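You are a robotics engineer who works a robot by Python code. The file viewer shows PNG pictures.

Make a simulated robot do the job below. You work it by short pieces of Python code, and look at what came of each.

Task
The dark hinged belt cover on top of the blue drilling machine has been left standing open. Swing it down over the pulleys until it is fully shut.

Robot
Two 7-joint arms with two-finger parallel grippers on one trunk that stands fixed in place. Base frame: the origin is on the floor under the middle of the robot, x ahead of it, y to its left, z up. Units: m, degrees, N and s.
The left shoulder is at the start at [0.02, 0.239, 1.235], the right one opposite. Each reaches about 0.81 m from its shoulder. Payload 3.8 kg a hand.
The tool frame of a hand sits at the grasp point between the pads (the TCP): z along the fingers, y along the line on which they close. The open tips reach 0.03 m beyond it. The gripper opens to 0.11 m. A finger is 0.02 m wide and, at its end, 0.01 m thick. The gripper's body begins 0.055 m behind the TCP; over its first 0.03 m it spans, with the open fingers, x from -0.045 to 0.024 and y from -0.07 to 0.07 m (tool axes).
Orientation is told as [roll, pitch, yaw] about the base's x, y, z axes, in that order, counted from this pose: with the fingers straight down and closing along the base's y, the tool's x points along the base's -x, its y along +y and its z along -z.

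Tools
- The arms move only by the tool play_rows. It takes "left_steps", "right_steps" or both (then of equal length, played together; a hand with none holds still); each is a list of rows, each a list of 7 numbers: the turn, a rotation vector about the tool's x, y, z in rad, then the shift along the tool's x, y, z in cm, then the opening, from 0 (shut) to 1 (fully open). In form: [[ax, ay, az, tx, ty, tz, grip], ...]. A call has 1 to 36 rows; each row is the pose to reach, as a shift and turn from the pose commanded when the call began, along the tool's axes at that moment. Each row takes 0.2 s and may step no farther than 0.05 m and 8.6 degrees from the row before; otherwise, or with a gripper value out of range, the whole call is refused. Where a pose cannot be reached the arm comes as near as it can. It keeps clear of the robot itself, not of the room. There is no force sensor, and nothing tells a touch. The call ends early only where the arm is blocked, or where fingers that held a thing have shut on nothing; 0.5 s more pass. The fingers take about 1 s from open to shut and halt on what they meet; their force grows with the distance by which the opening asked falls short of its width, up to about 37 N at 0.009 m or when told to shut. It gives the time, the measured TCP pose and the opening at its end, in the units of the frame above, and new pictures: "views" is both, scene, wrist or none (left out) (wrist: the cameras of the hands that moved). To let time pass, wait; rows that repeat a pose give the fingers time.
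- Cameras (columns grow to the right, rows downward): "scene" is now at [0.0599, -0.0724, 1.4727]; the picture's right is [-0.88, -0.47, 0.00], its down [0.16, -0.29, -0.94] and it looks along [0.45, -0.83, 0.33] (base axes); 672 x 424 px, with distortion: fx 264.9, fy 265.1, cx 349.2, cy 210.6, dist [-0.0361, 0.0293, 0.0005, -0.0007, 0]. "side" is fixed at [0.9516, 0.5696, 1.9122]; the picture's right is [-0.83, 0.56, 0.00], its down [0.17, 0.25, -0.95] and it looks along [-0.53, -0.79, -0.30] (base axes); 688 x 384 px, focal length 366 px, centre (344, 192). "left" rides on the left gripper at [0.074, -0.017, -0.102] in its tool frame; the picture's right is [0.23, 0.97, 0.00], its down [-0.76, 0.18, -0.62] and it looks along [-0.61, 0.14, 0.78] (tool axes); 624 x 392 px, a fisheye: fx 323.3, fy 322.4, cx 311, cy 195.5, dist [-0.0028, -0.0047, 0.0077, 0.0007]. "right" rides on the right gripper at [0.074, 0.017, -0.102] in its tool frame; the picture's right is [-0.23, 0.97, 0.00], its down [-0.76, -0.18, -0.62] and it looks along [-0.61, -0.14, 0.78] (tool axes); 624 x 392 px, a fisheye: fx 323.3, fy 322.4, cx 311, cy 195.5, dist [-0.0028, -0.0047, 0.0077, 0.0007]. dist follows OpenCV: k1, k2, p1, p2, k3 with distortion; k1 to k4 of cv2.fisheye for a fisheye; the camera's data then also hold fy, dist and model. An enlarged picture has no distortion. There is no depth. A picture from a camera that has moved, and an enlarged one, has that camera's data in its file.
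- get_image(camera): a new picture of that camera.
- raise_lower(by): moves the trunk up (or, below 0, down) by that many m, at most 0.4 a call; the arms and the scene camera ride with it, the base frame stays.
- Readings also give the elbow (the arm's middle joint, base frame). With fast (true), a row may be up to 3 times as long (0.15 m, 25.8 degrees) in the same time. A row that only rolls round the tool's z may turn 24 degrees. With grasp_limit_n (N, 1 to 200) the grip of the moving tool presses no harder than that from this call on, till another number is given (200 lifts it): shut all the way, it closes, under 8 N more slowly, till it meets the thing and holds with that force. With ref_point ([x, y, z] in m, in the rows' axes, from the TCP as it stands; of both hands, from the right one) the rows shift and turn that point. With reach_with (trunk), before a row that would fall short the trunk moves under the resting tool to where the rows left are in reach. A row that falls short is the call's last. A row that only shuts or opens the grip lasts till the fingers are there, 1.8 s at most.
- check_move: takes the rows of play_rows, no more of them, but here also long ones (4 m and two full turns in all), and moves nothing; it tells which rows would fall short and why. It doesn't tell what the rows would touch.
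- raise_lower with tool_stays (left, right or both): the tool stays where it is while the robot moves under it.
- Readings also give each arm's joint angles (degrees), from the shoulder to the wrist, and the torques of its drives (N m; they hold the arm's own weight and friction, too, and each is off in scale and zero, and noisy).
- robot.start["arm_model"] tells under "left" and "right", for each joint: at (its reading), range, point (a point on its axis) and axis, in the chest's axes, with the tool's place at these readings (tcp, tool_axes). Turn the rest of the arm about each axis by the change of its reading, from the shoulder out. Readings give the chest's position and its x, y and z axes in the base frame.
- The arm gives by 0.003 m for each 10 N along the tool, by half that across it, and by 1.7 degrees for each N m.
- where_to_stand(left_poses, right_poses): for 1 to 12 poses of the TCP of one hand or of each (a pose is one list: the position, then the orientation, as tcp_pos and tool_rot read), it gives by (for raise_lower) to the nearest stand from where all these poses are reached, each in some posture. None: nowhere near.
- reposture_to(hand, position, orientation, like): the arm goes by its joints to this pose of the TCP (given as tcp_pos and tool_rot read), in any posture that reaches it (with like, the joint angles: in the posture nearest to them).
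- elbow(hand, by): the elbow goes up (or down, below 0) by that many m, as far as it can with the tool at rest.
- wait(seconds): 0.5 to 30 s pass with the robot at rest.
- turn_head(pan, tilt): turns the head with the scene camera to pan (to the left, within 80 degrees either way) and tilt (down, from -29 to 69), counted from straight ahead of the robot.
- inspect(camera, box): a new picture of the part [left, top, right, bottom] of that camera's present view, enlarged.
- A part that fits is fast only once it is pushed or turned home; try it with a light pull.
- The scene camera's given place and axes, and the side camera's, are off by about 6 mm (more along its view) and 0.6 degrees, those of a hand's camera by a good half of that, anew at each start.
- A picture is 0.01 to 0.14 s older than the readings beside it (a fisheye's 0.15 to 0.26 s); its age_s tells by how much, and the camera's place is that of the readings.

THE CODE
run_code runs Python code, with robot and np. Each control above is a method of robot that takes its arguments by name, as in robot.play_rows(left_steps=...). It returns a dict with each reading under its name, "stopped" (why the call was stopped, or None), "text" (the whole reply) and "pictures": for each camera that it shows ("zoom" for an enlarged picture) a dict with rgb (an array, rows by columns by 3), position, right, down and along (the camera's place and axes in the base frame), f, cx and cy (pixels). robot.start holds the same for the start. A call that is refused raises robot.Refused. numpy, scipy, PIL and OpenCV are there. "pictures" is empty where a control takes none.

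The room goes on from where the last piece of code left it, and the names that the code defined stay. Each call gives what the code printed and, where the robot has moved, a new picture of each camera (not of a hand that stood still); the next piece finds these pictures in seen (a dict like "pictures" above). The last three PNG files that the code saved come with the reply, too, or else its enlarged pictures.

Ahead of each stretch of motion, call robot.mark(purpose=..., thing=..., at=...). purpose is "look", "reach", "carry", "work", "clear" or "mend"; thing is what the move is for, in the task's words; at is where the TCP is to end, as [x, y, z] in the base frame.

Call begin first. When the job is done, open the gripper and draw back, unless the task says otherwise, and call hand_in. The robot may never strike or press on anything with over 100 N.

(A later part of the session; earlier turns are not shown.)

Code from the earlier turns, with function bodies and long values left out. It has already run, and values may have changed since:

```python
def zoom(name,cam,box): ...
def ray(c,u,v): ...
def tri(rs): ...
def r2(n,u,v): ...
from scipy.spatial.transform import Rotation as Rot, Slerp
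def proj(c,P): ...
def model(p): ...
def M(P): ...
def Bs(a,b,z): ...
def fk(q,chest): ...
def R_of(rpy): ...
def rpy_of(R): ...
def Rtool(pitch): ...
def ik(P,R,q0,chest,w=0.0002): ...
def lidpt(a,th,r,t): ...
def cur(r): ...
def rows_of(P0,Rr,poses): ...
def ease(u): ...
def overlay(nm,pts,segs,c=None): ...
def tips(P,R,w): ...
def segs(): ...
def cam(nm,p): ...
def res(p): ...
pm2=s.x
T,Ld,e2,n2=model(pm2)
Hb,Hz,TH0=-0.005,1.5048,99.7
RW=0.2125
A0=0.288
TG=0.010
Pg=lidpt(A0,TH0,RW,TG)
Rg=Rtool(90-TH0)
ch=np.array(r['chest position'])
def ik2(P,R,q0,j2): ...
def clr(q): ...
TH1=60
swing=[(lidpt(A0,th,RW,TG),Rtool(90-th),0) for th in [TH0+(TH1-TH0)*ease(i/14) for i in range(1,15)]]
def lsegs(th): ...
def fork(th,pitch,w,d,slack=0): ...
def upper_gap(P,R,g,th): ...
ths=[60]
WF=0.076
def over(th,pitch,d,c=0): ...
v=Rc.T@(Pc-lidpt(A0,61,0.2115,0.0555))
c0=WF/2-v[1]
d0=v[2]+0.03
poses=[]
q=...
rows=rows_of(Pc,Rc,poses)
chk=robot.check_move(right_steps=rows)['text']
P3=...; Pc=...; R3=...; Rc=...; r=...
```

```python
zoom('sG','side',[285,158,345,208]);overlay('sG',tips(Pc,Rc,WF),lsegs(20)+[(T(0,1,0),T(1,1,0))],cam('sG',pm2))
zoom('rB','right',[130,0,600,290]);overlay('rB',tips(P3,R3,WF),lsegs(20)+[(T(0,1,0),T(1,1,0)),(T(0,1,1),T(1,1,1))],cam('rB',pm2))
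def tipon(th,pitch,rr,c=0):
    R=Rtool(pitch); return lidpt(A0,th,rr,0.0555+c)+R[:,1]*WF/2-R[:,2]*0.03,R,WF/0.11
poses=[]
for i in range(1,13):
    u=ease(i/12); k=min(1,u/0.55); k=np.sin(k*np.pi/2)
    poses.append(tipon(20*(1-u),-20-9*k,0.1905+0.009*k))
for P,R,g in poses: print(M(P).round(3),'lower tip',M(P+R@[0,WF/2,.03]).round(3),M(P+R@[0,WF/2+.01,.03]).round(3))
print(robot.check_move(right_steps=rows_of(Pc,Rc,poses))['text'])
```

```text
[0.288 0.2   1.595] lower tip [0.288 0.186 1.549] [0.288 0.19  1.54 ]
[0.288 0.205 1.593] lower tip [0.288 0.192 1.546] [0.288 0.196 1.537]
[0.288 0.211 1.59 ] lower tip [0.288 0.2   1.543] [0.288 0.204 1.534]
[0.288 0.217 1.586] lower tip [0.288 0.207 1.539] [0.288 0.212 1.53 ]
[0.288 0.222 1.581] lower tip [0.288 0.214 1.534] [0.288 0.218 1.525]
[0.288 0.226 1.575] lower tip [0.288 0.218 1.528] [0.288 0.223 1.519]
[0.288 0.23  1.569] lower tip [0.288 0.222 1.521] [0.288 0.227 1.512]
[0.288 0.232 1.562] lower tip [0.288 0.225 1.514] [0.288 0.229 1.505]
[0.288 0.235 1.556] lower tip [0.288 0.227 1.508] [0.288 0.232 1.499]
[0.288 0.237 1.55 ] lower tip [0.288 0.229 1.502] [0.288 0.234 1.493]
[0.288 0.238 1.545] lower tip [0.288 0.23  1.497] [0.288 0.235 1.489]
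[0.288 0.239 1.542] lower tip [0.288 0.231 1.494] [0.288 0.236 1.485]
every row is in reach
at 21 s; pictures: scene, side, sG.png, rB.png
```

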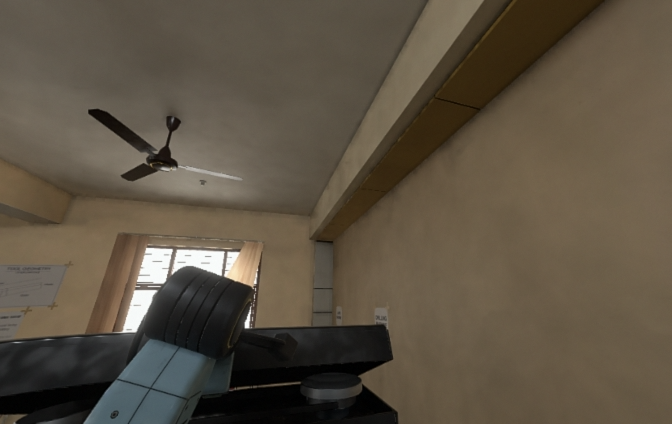

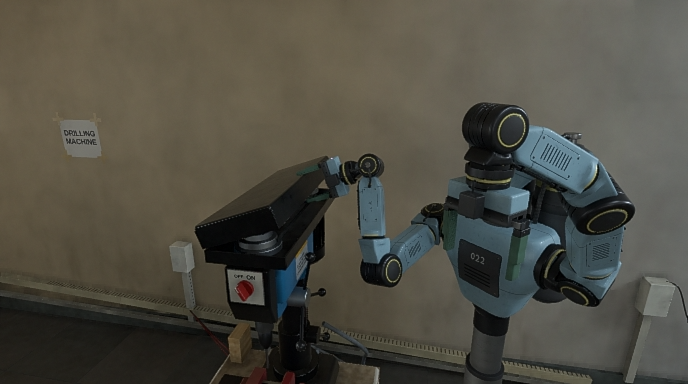

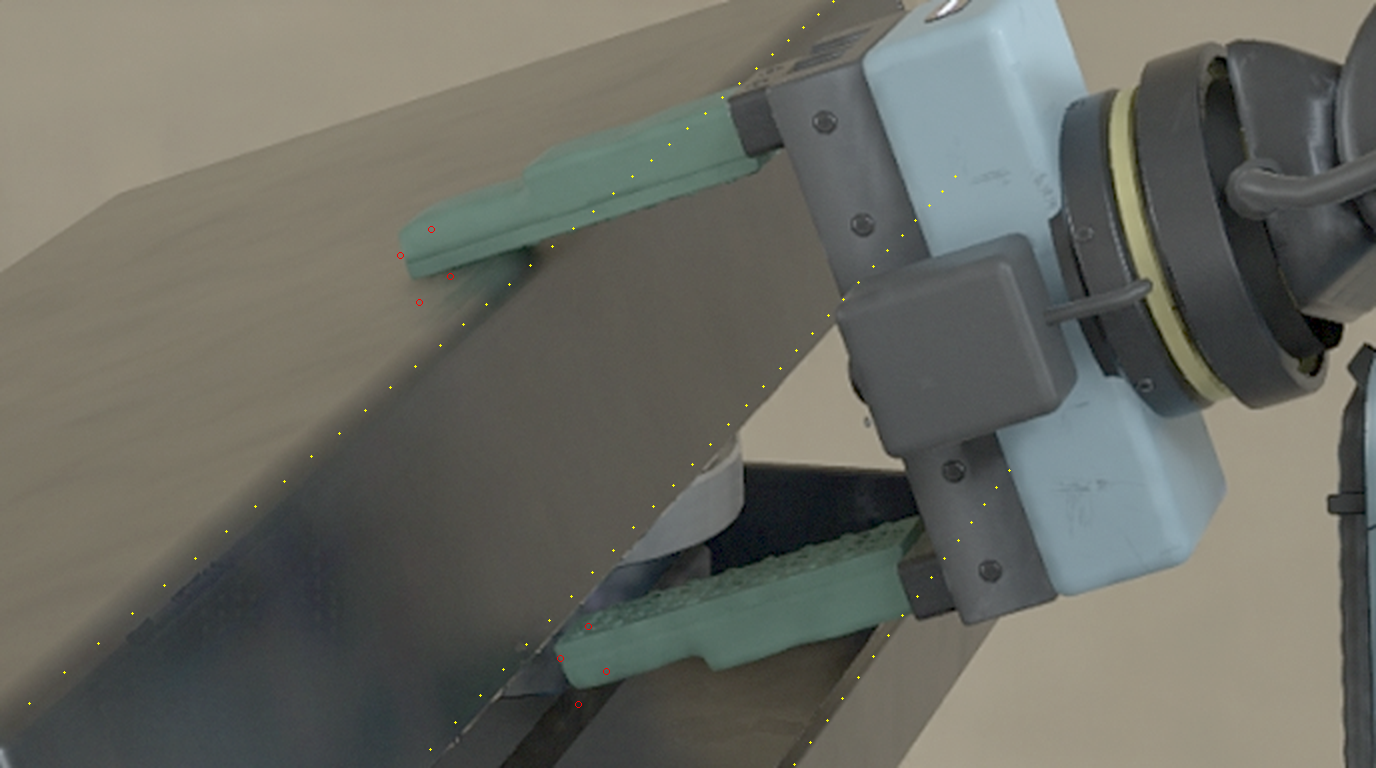

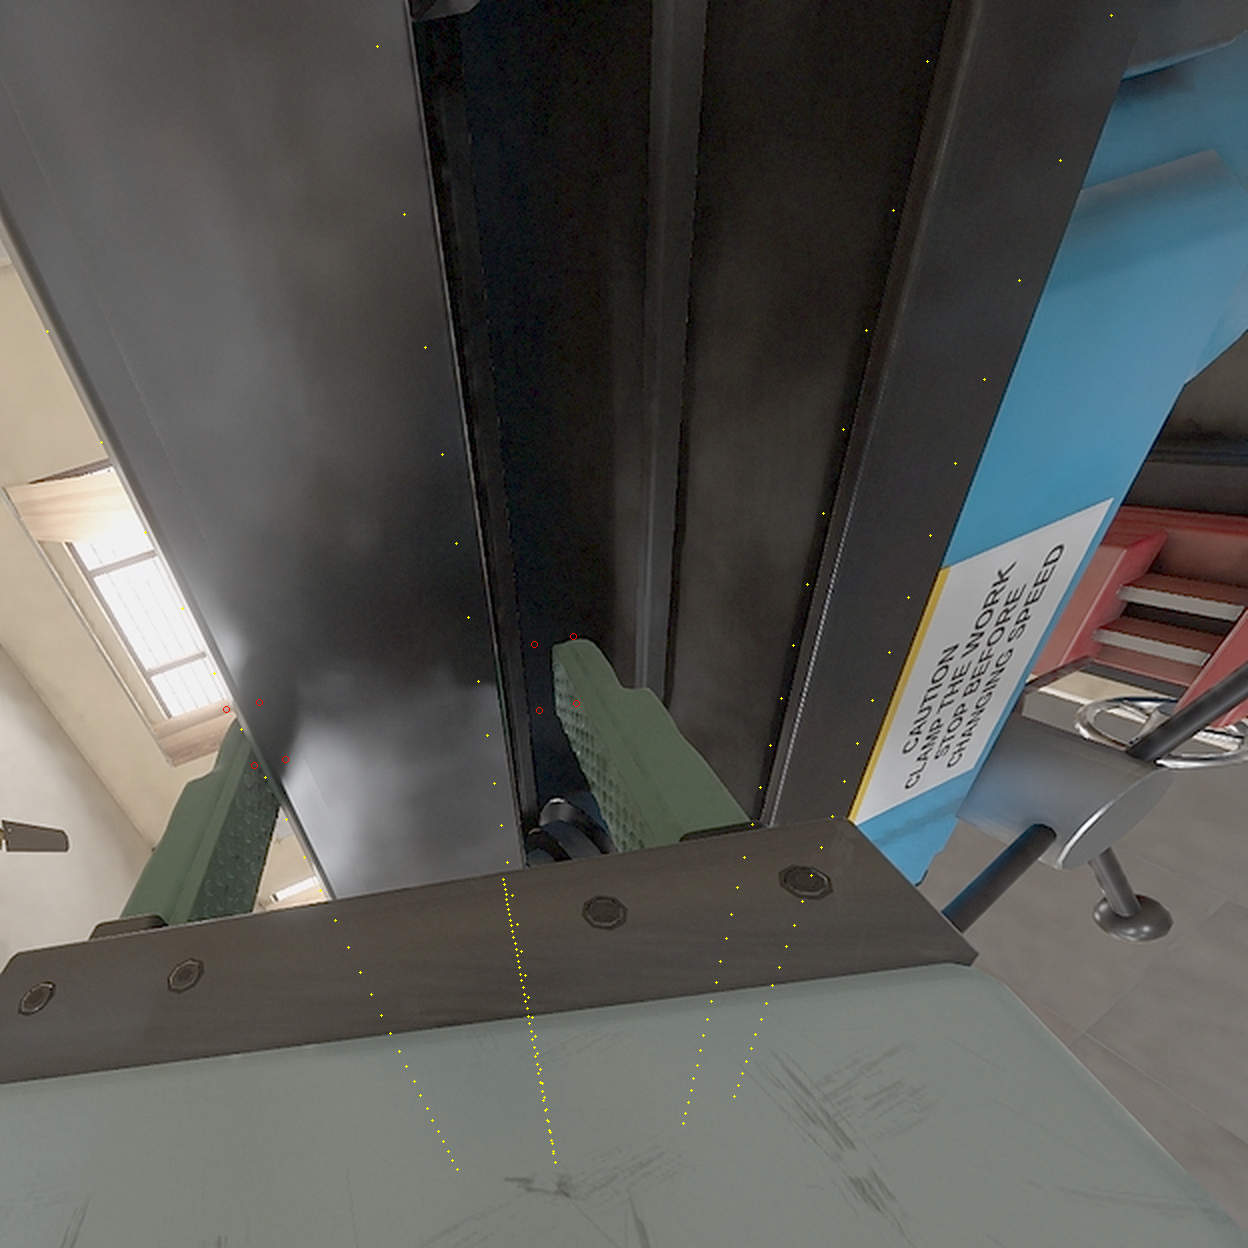

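```python
poses=[]
for i in range(1,13):
    u=ease(i/12); k=np.sin(min(1,u/0.55)*np.pi/2)
    poses.append(tipon(20*(1-u),-20-9*k,0.1905+0.009*k,-0.0015*u))
robot.mark(purpose='work',thing='belt cover',at=[float(x) for x in poses[-1][0]])
r=robot.play_rows(right_steps=rows_of(Pc,Rc,poses));print(r['text'])
Pc,Rc,_=poses[-1]
P3,R3=cur(r);print(M(P3),M(Pc),np.degrees(Rot.from_matrix(R3.T@Rc).as_rotvec()),M(r['right_elbow']))
zoom('sF','side',[190,160,370,290]);zoom('rB','right',[130,0,600,290])
```

```text
time_s: 23.2
left_tcp_pos: [0.466, 0.2386, 1.6499]
left_tool_rot: [0.0, -0.1, 0.1]
left_grip_width: 0.1098
left_joint angles: [147.2, 13.2, -139.8, 41.4, -33.2, 114.8, -164.3]
left_joint torques: [15.31, -0.65, 2.38, -3.88, -0.06, -0.12, 0.05]
left_elbow: [0.2137, 0.2926, 1.6921]
right_tcp_pos: [0.4055, -0.3397, 1.5475]
right_tool_rot: [-62.7, 0.0, 45.4]
right_grip_width: 0.0789
right_joint angles: [68.0, -19.6, 8.1, 126.7, 112.9, 110.9, 67.9]
right_joint torques: [7.25, -2.91, 0.88, 0.54, -1.15, 3.29, 0.05]
right_elbow: [0.3144, -0.1342, 1.3499]
right joints allow a turn about the tool's z of: [100.0, -240.0]
trunk travel left (down, up): [-0.532, 0.038]
chest position: [0.0004, -0.0001, 1.4361]
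chest axes: [[1.0, 0.0, -0.0001], [0.0, 1.0, 0.0004], [0.0001, -0.0004, 1.0]]
head pan, tilt: [-61.7, -19.3]
[0.29236641 0.23619526 1.5475    ] [0.288      0.23916136 1.54010874] [-1.69999607  0.26594811  0.14230146] [0.21111338 0.44578392 1.3499    ]
at 23 s; pictures: scene, right, side, sF.png, rB.png
```

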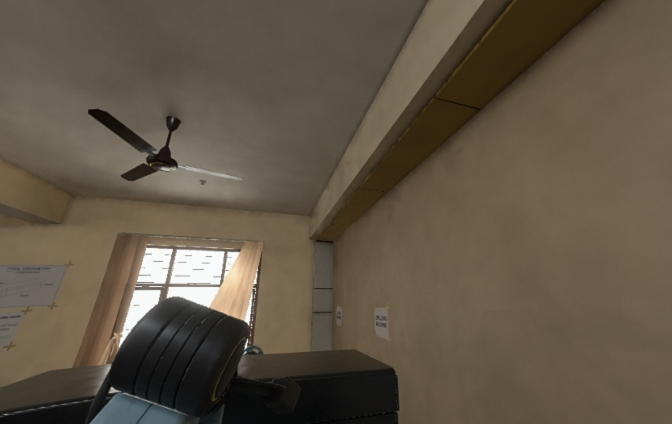

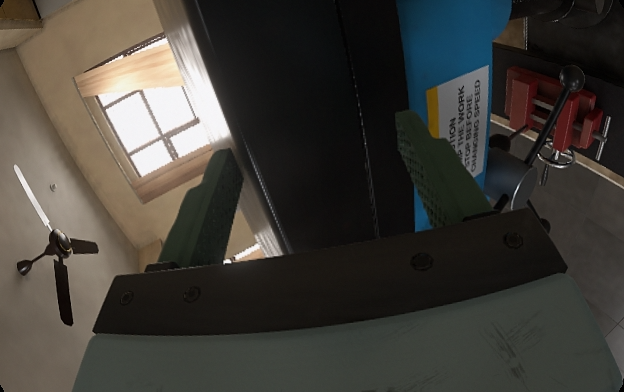

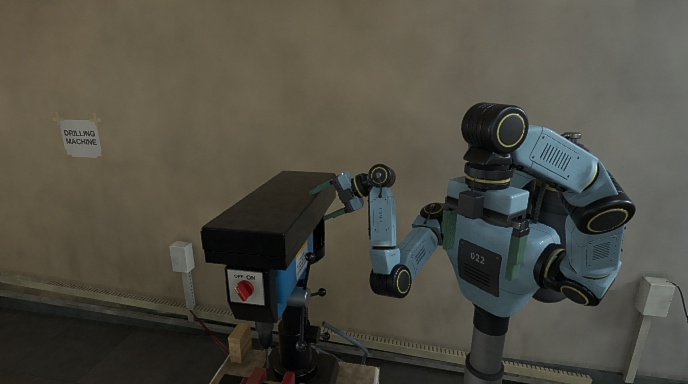

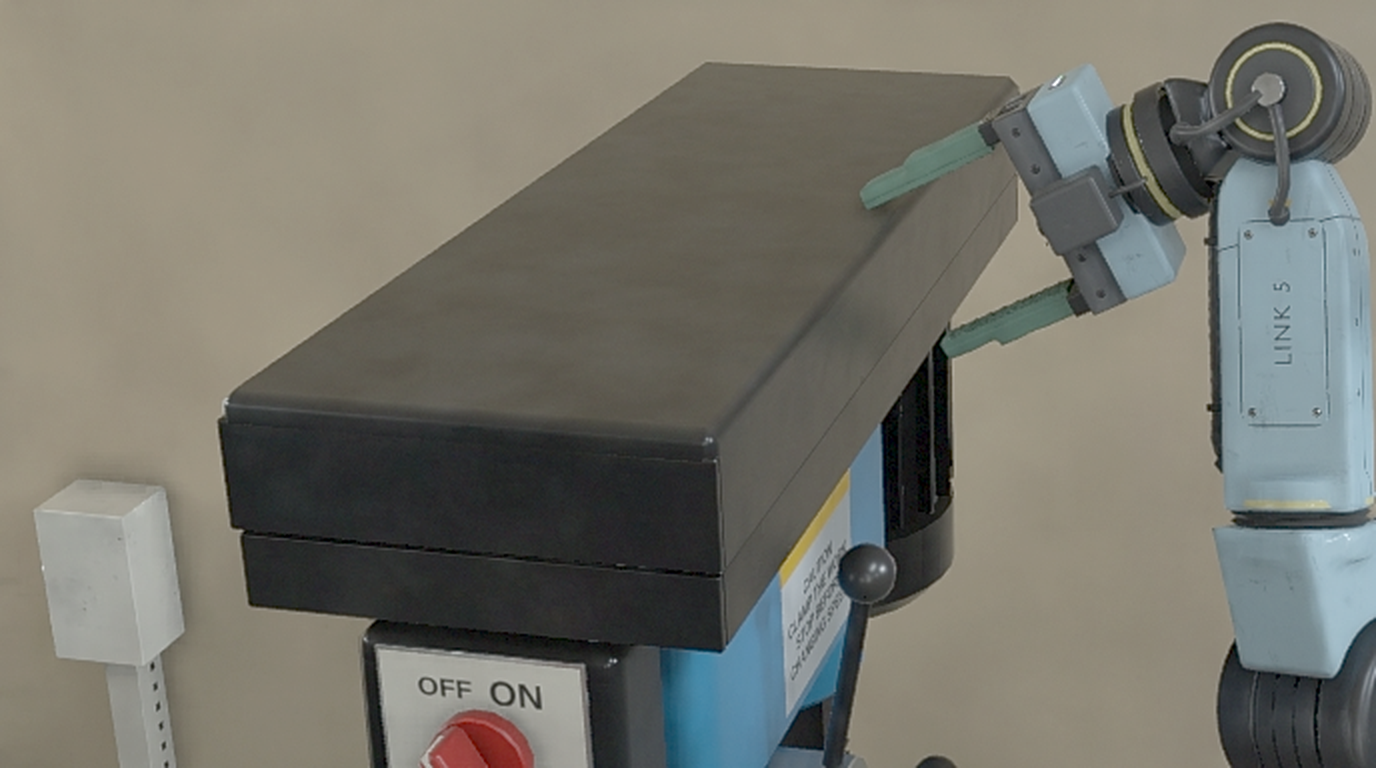

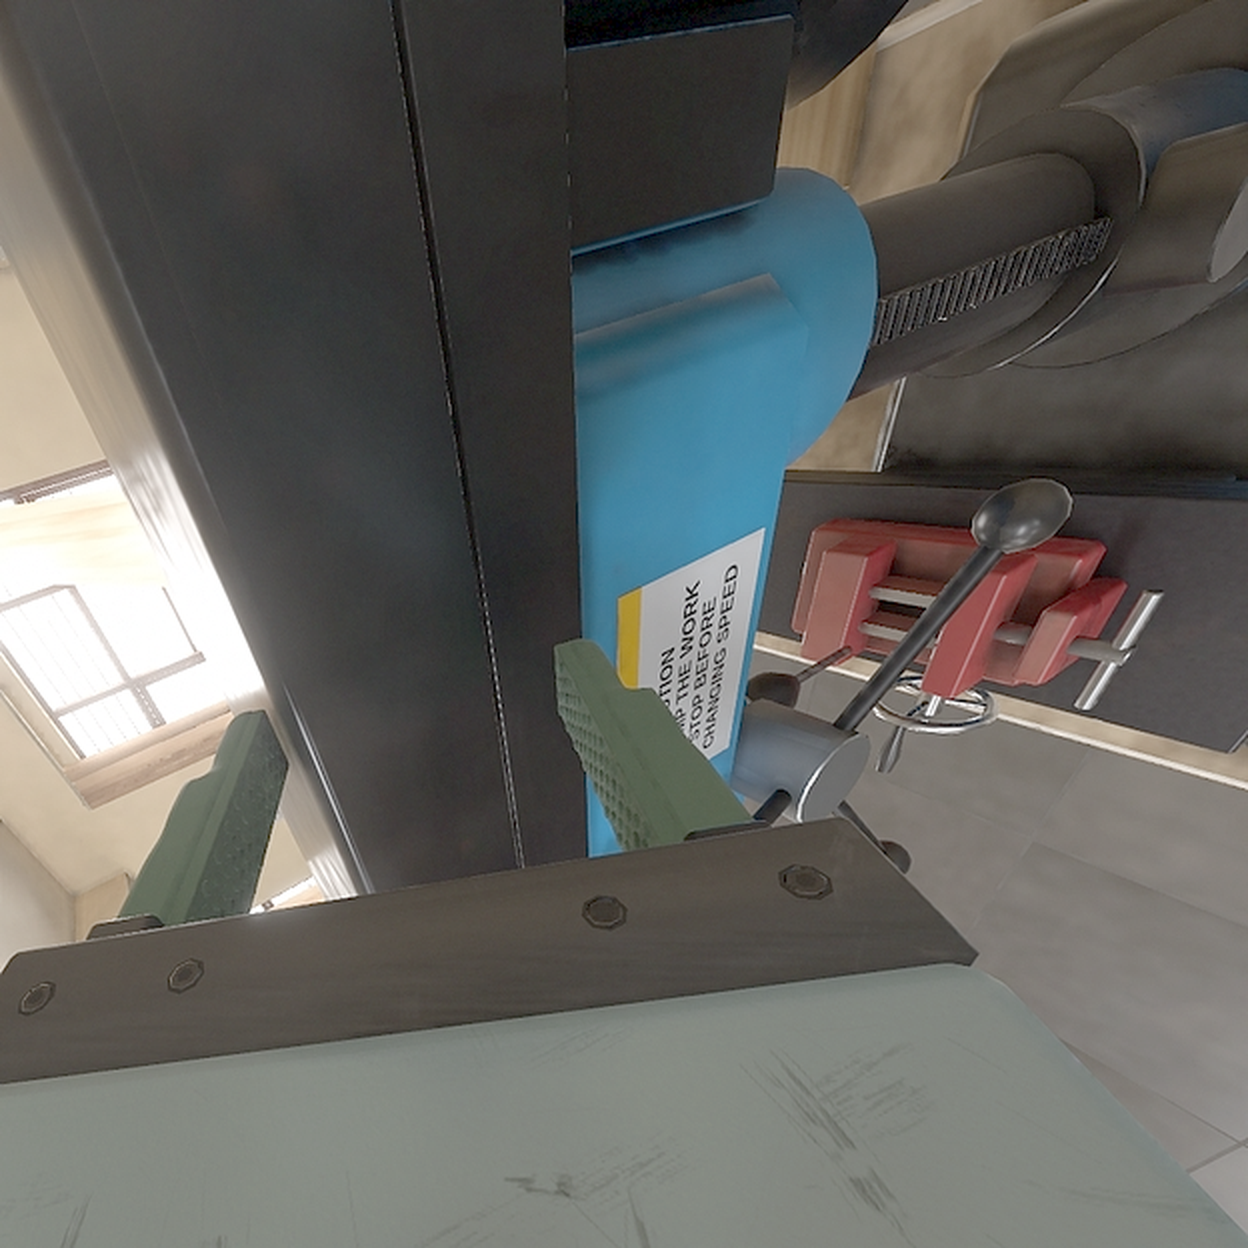

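```python
Pe=Bs(0.26,0.315,1.615);Cc=Bs(0.288,0.255,1.60)
poses=[]
for i in range(1,8):
    u=ease(i/7); poses.append(((1-u)**2*Pc+2*u*(1-u)*Cc+u*u*Pe,Rtool(-29+17*u),min(1,WF/.11+(1-WF/.11)*u)))
rows=rows_of(Pc,Rc,poses)
chk=robot.check_move(right_steps=rows)['text'];print(chk)
if 'every row is in reach' in chk:
    robot.mark(purpose='clear',thing='belt cover',at=[float(x) for x in Pe])
    r=robot.play_rows(right_steps=rows);print(r['text']);print(M(cur(r)[0]))
    zoom('sF','side',[180,155,380,315]);zoom('sH','side',[195,215,310,280])
```

```text
every row is in reach
time_s: 25.0
left_tcp_pos: [0.4652, 0.2395, 1.6481]
left_tool_rot: [-0.1, -0.1, 0.1]
left_grip_width: 0.1098
left_joint angles: [147.1, 13.2, -139.8, 41.3, -33.2, 114.9, -164.3]
left_joint torques: [15.25, -1.17, 2.45, -4.06, -0.05, -0.06, 0.01]
left_elbow: [0.2137, 0.2926, 1.6921]
right_tcp_pos: [0.3698, -0.2645, 1.6137]
right_tool_rot: [-78.2, 0.2, 45.2]
right_grip_width: 0.1097
right_joint angles: [70.5, -21.5, -10.1, 128.1, 106.0, 110.7, 71.1]
right_joint torques: [13.52, -1.42, 0.39, -0.68, 0.38, -0.86, -0.02]
right_elbow: [0.3108, -0.118, 1.3646]
right joints allow a turn about the tool's z of: [10.0, -240.0]
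trunk travel left (down, up): [-0.532, 0.038]
chest position: [0.0002, 0.0013, 1.4366]
chest axes: [[1.0, 0.0, 0.0001], [0.0, 1.0, -0.0002], [-0.0001, 0.0002, 1.0]]
head pan, tilt: [-61.7, -19.3]
[0.26430108 0.31456533 1.6137    ]
at 25 s; pictures: scene, right, side, sF.png, sH.png
```

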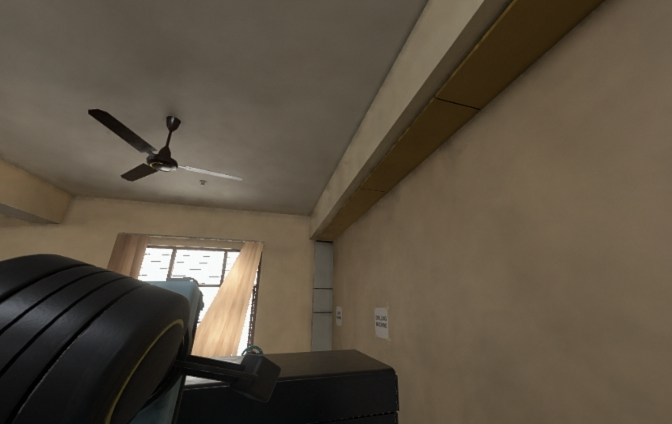

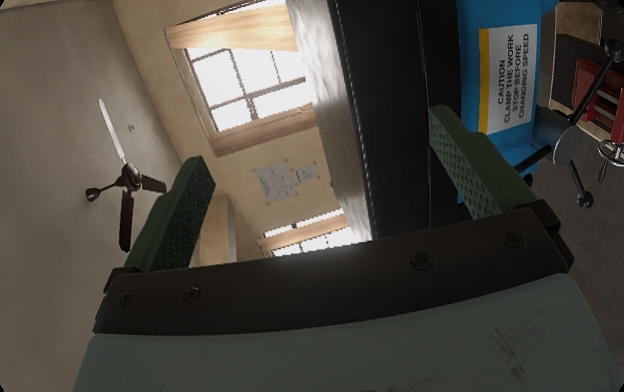

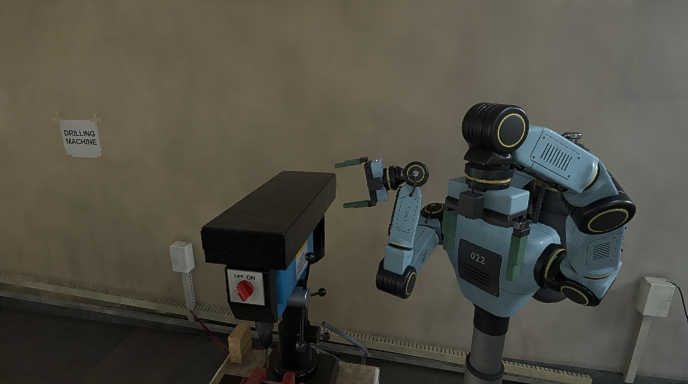

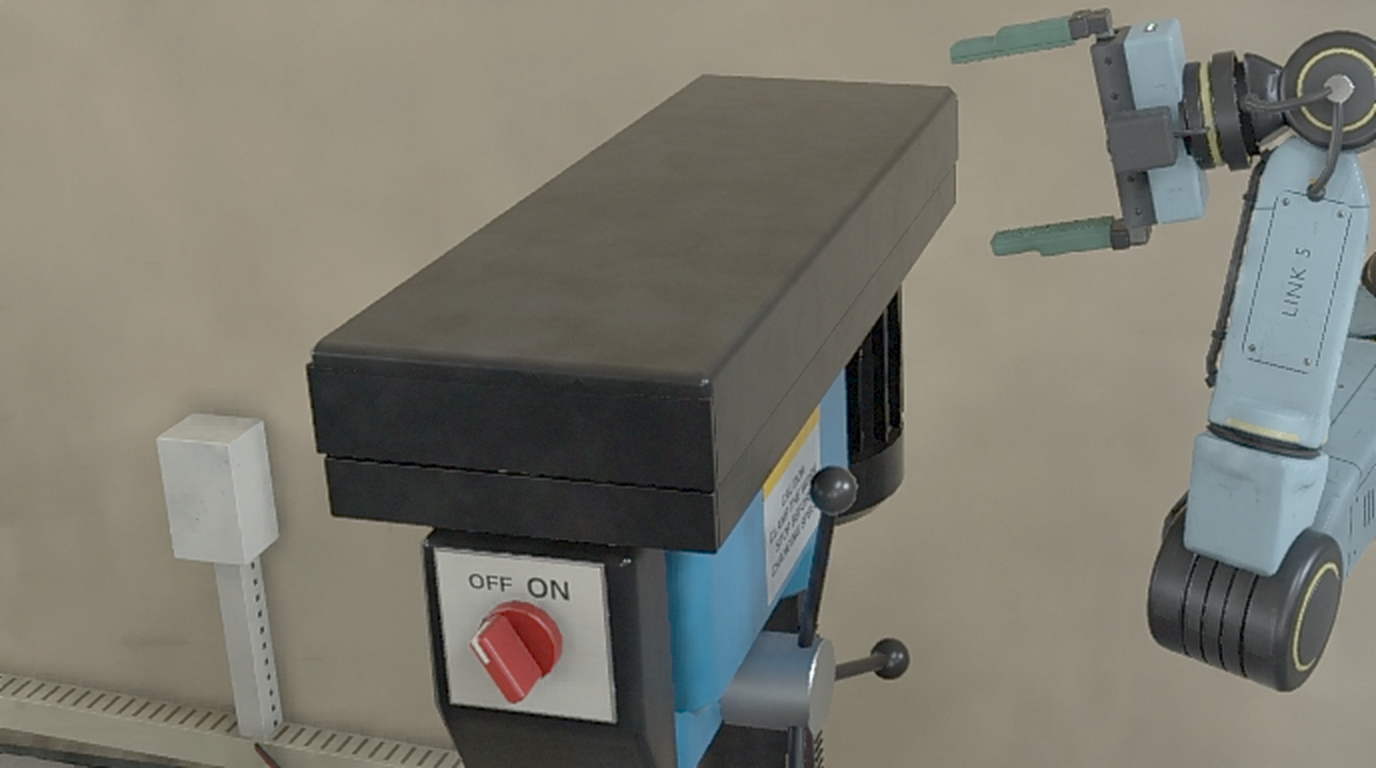

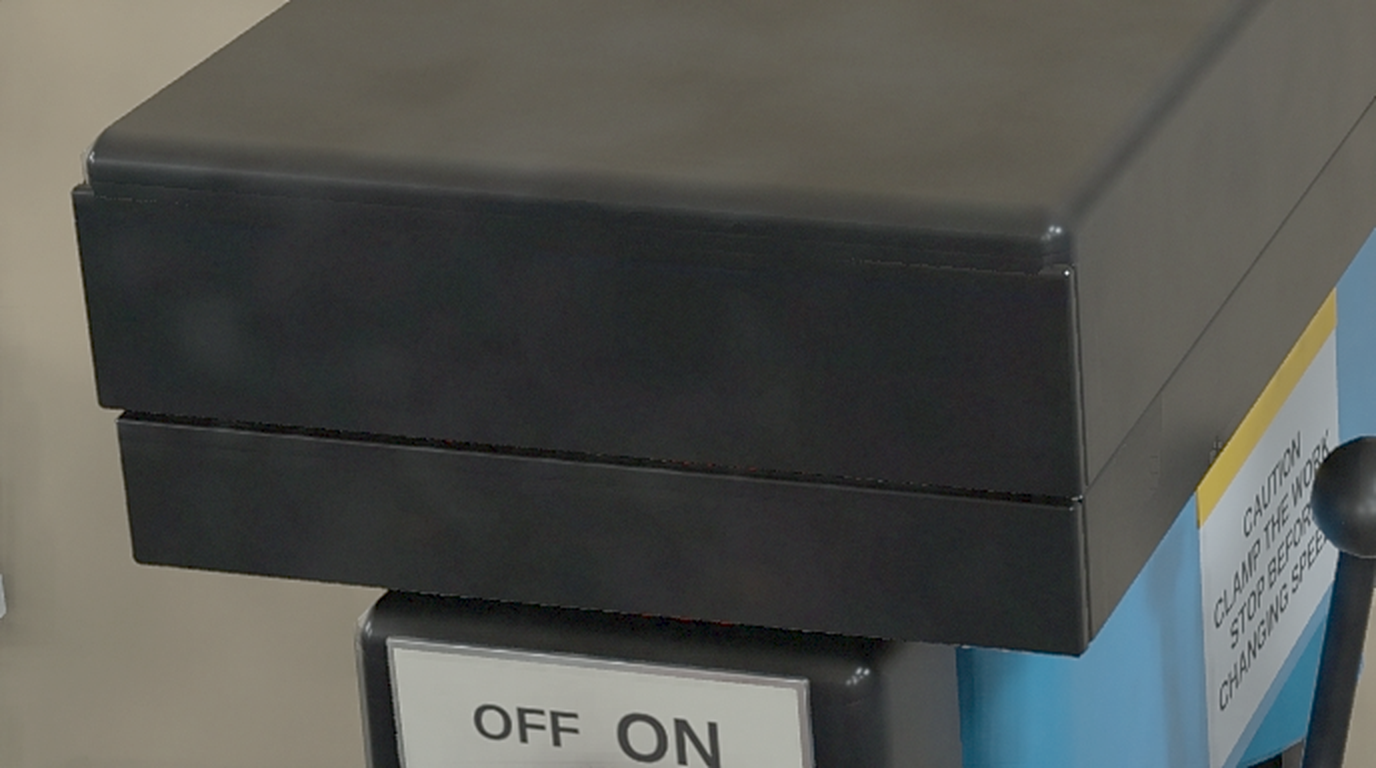

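Request:
hand_in()

```text
Handed in.
```

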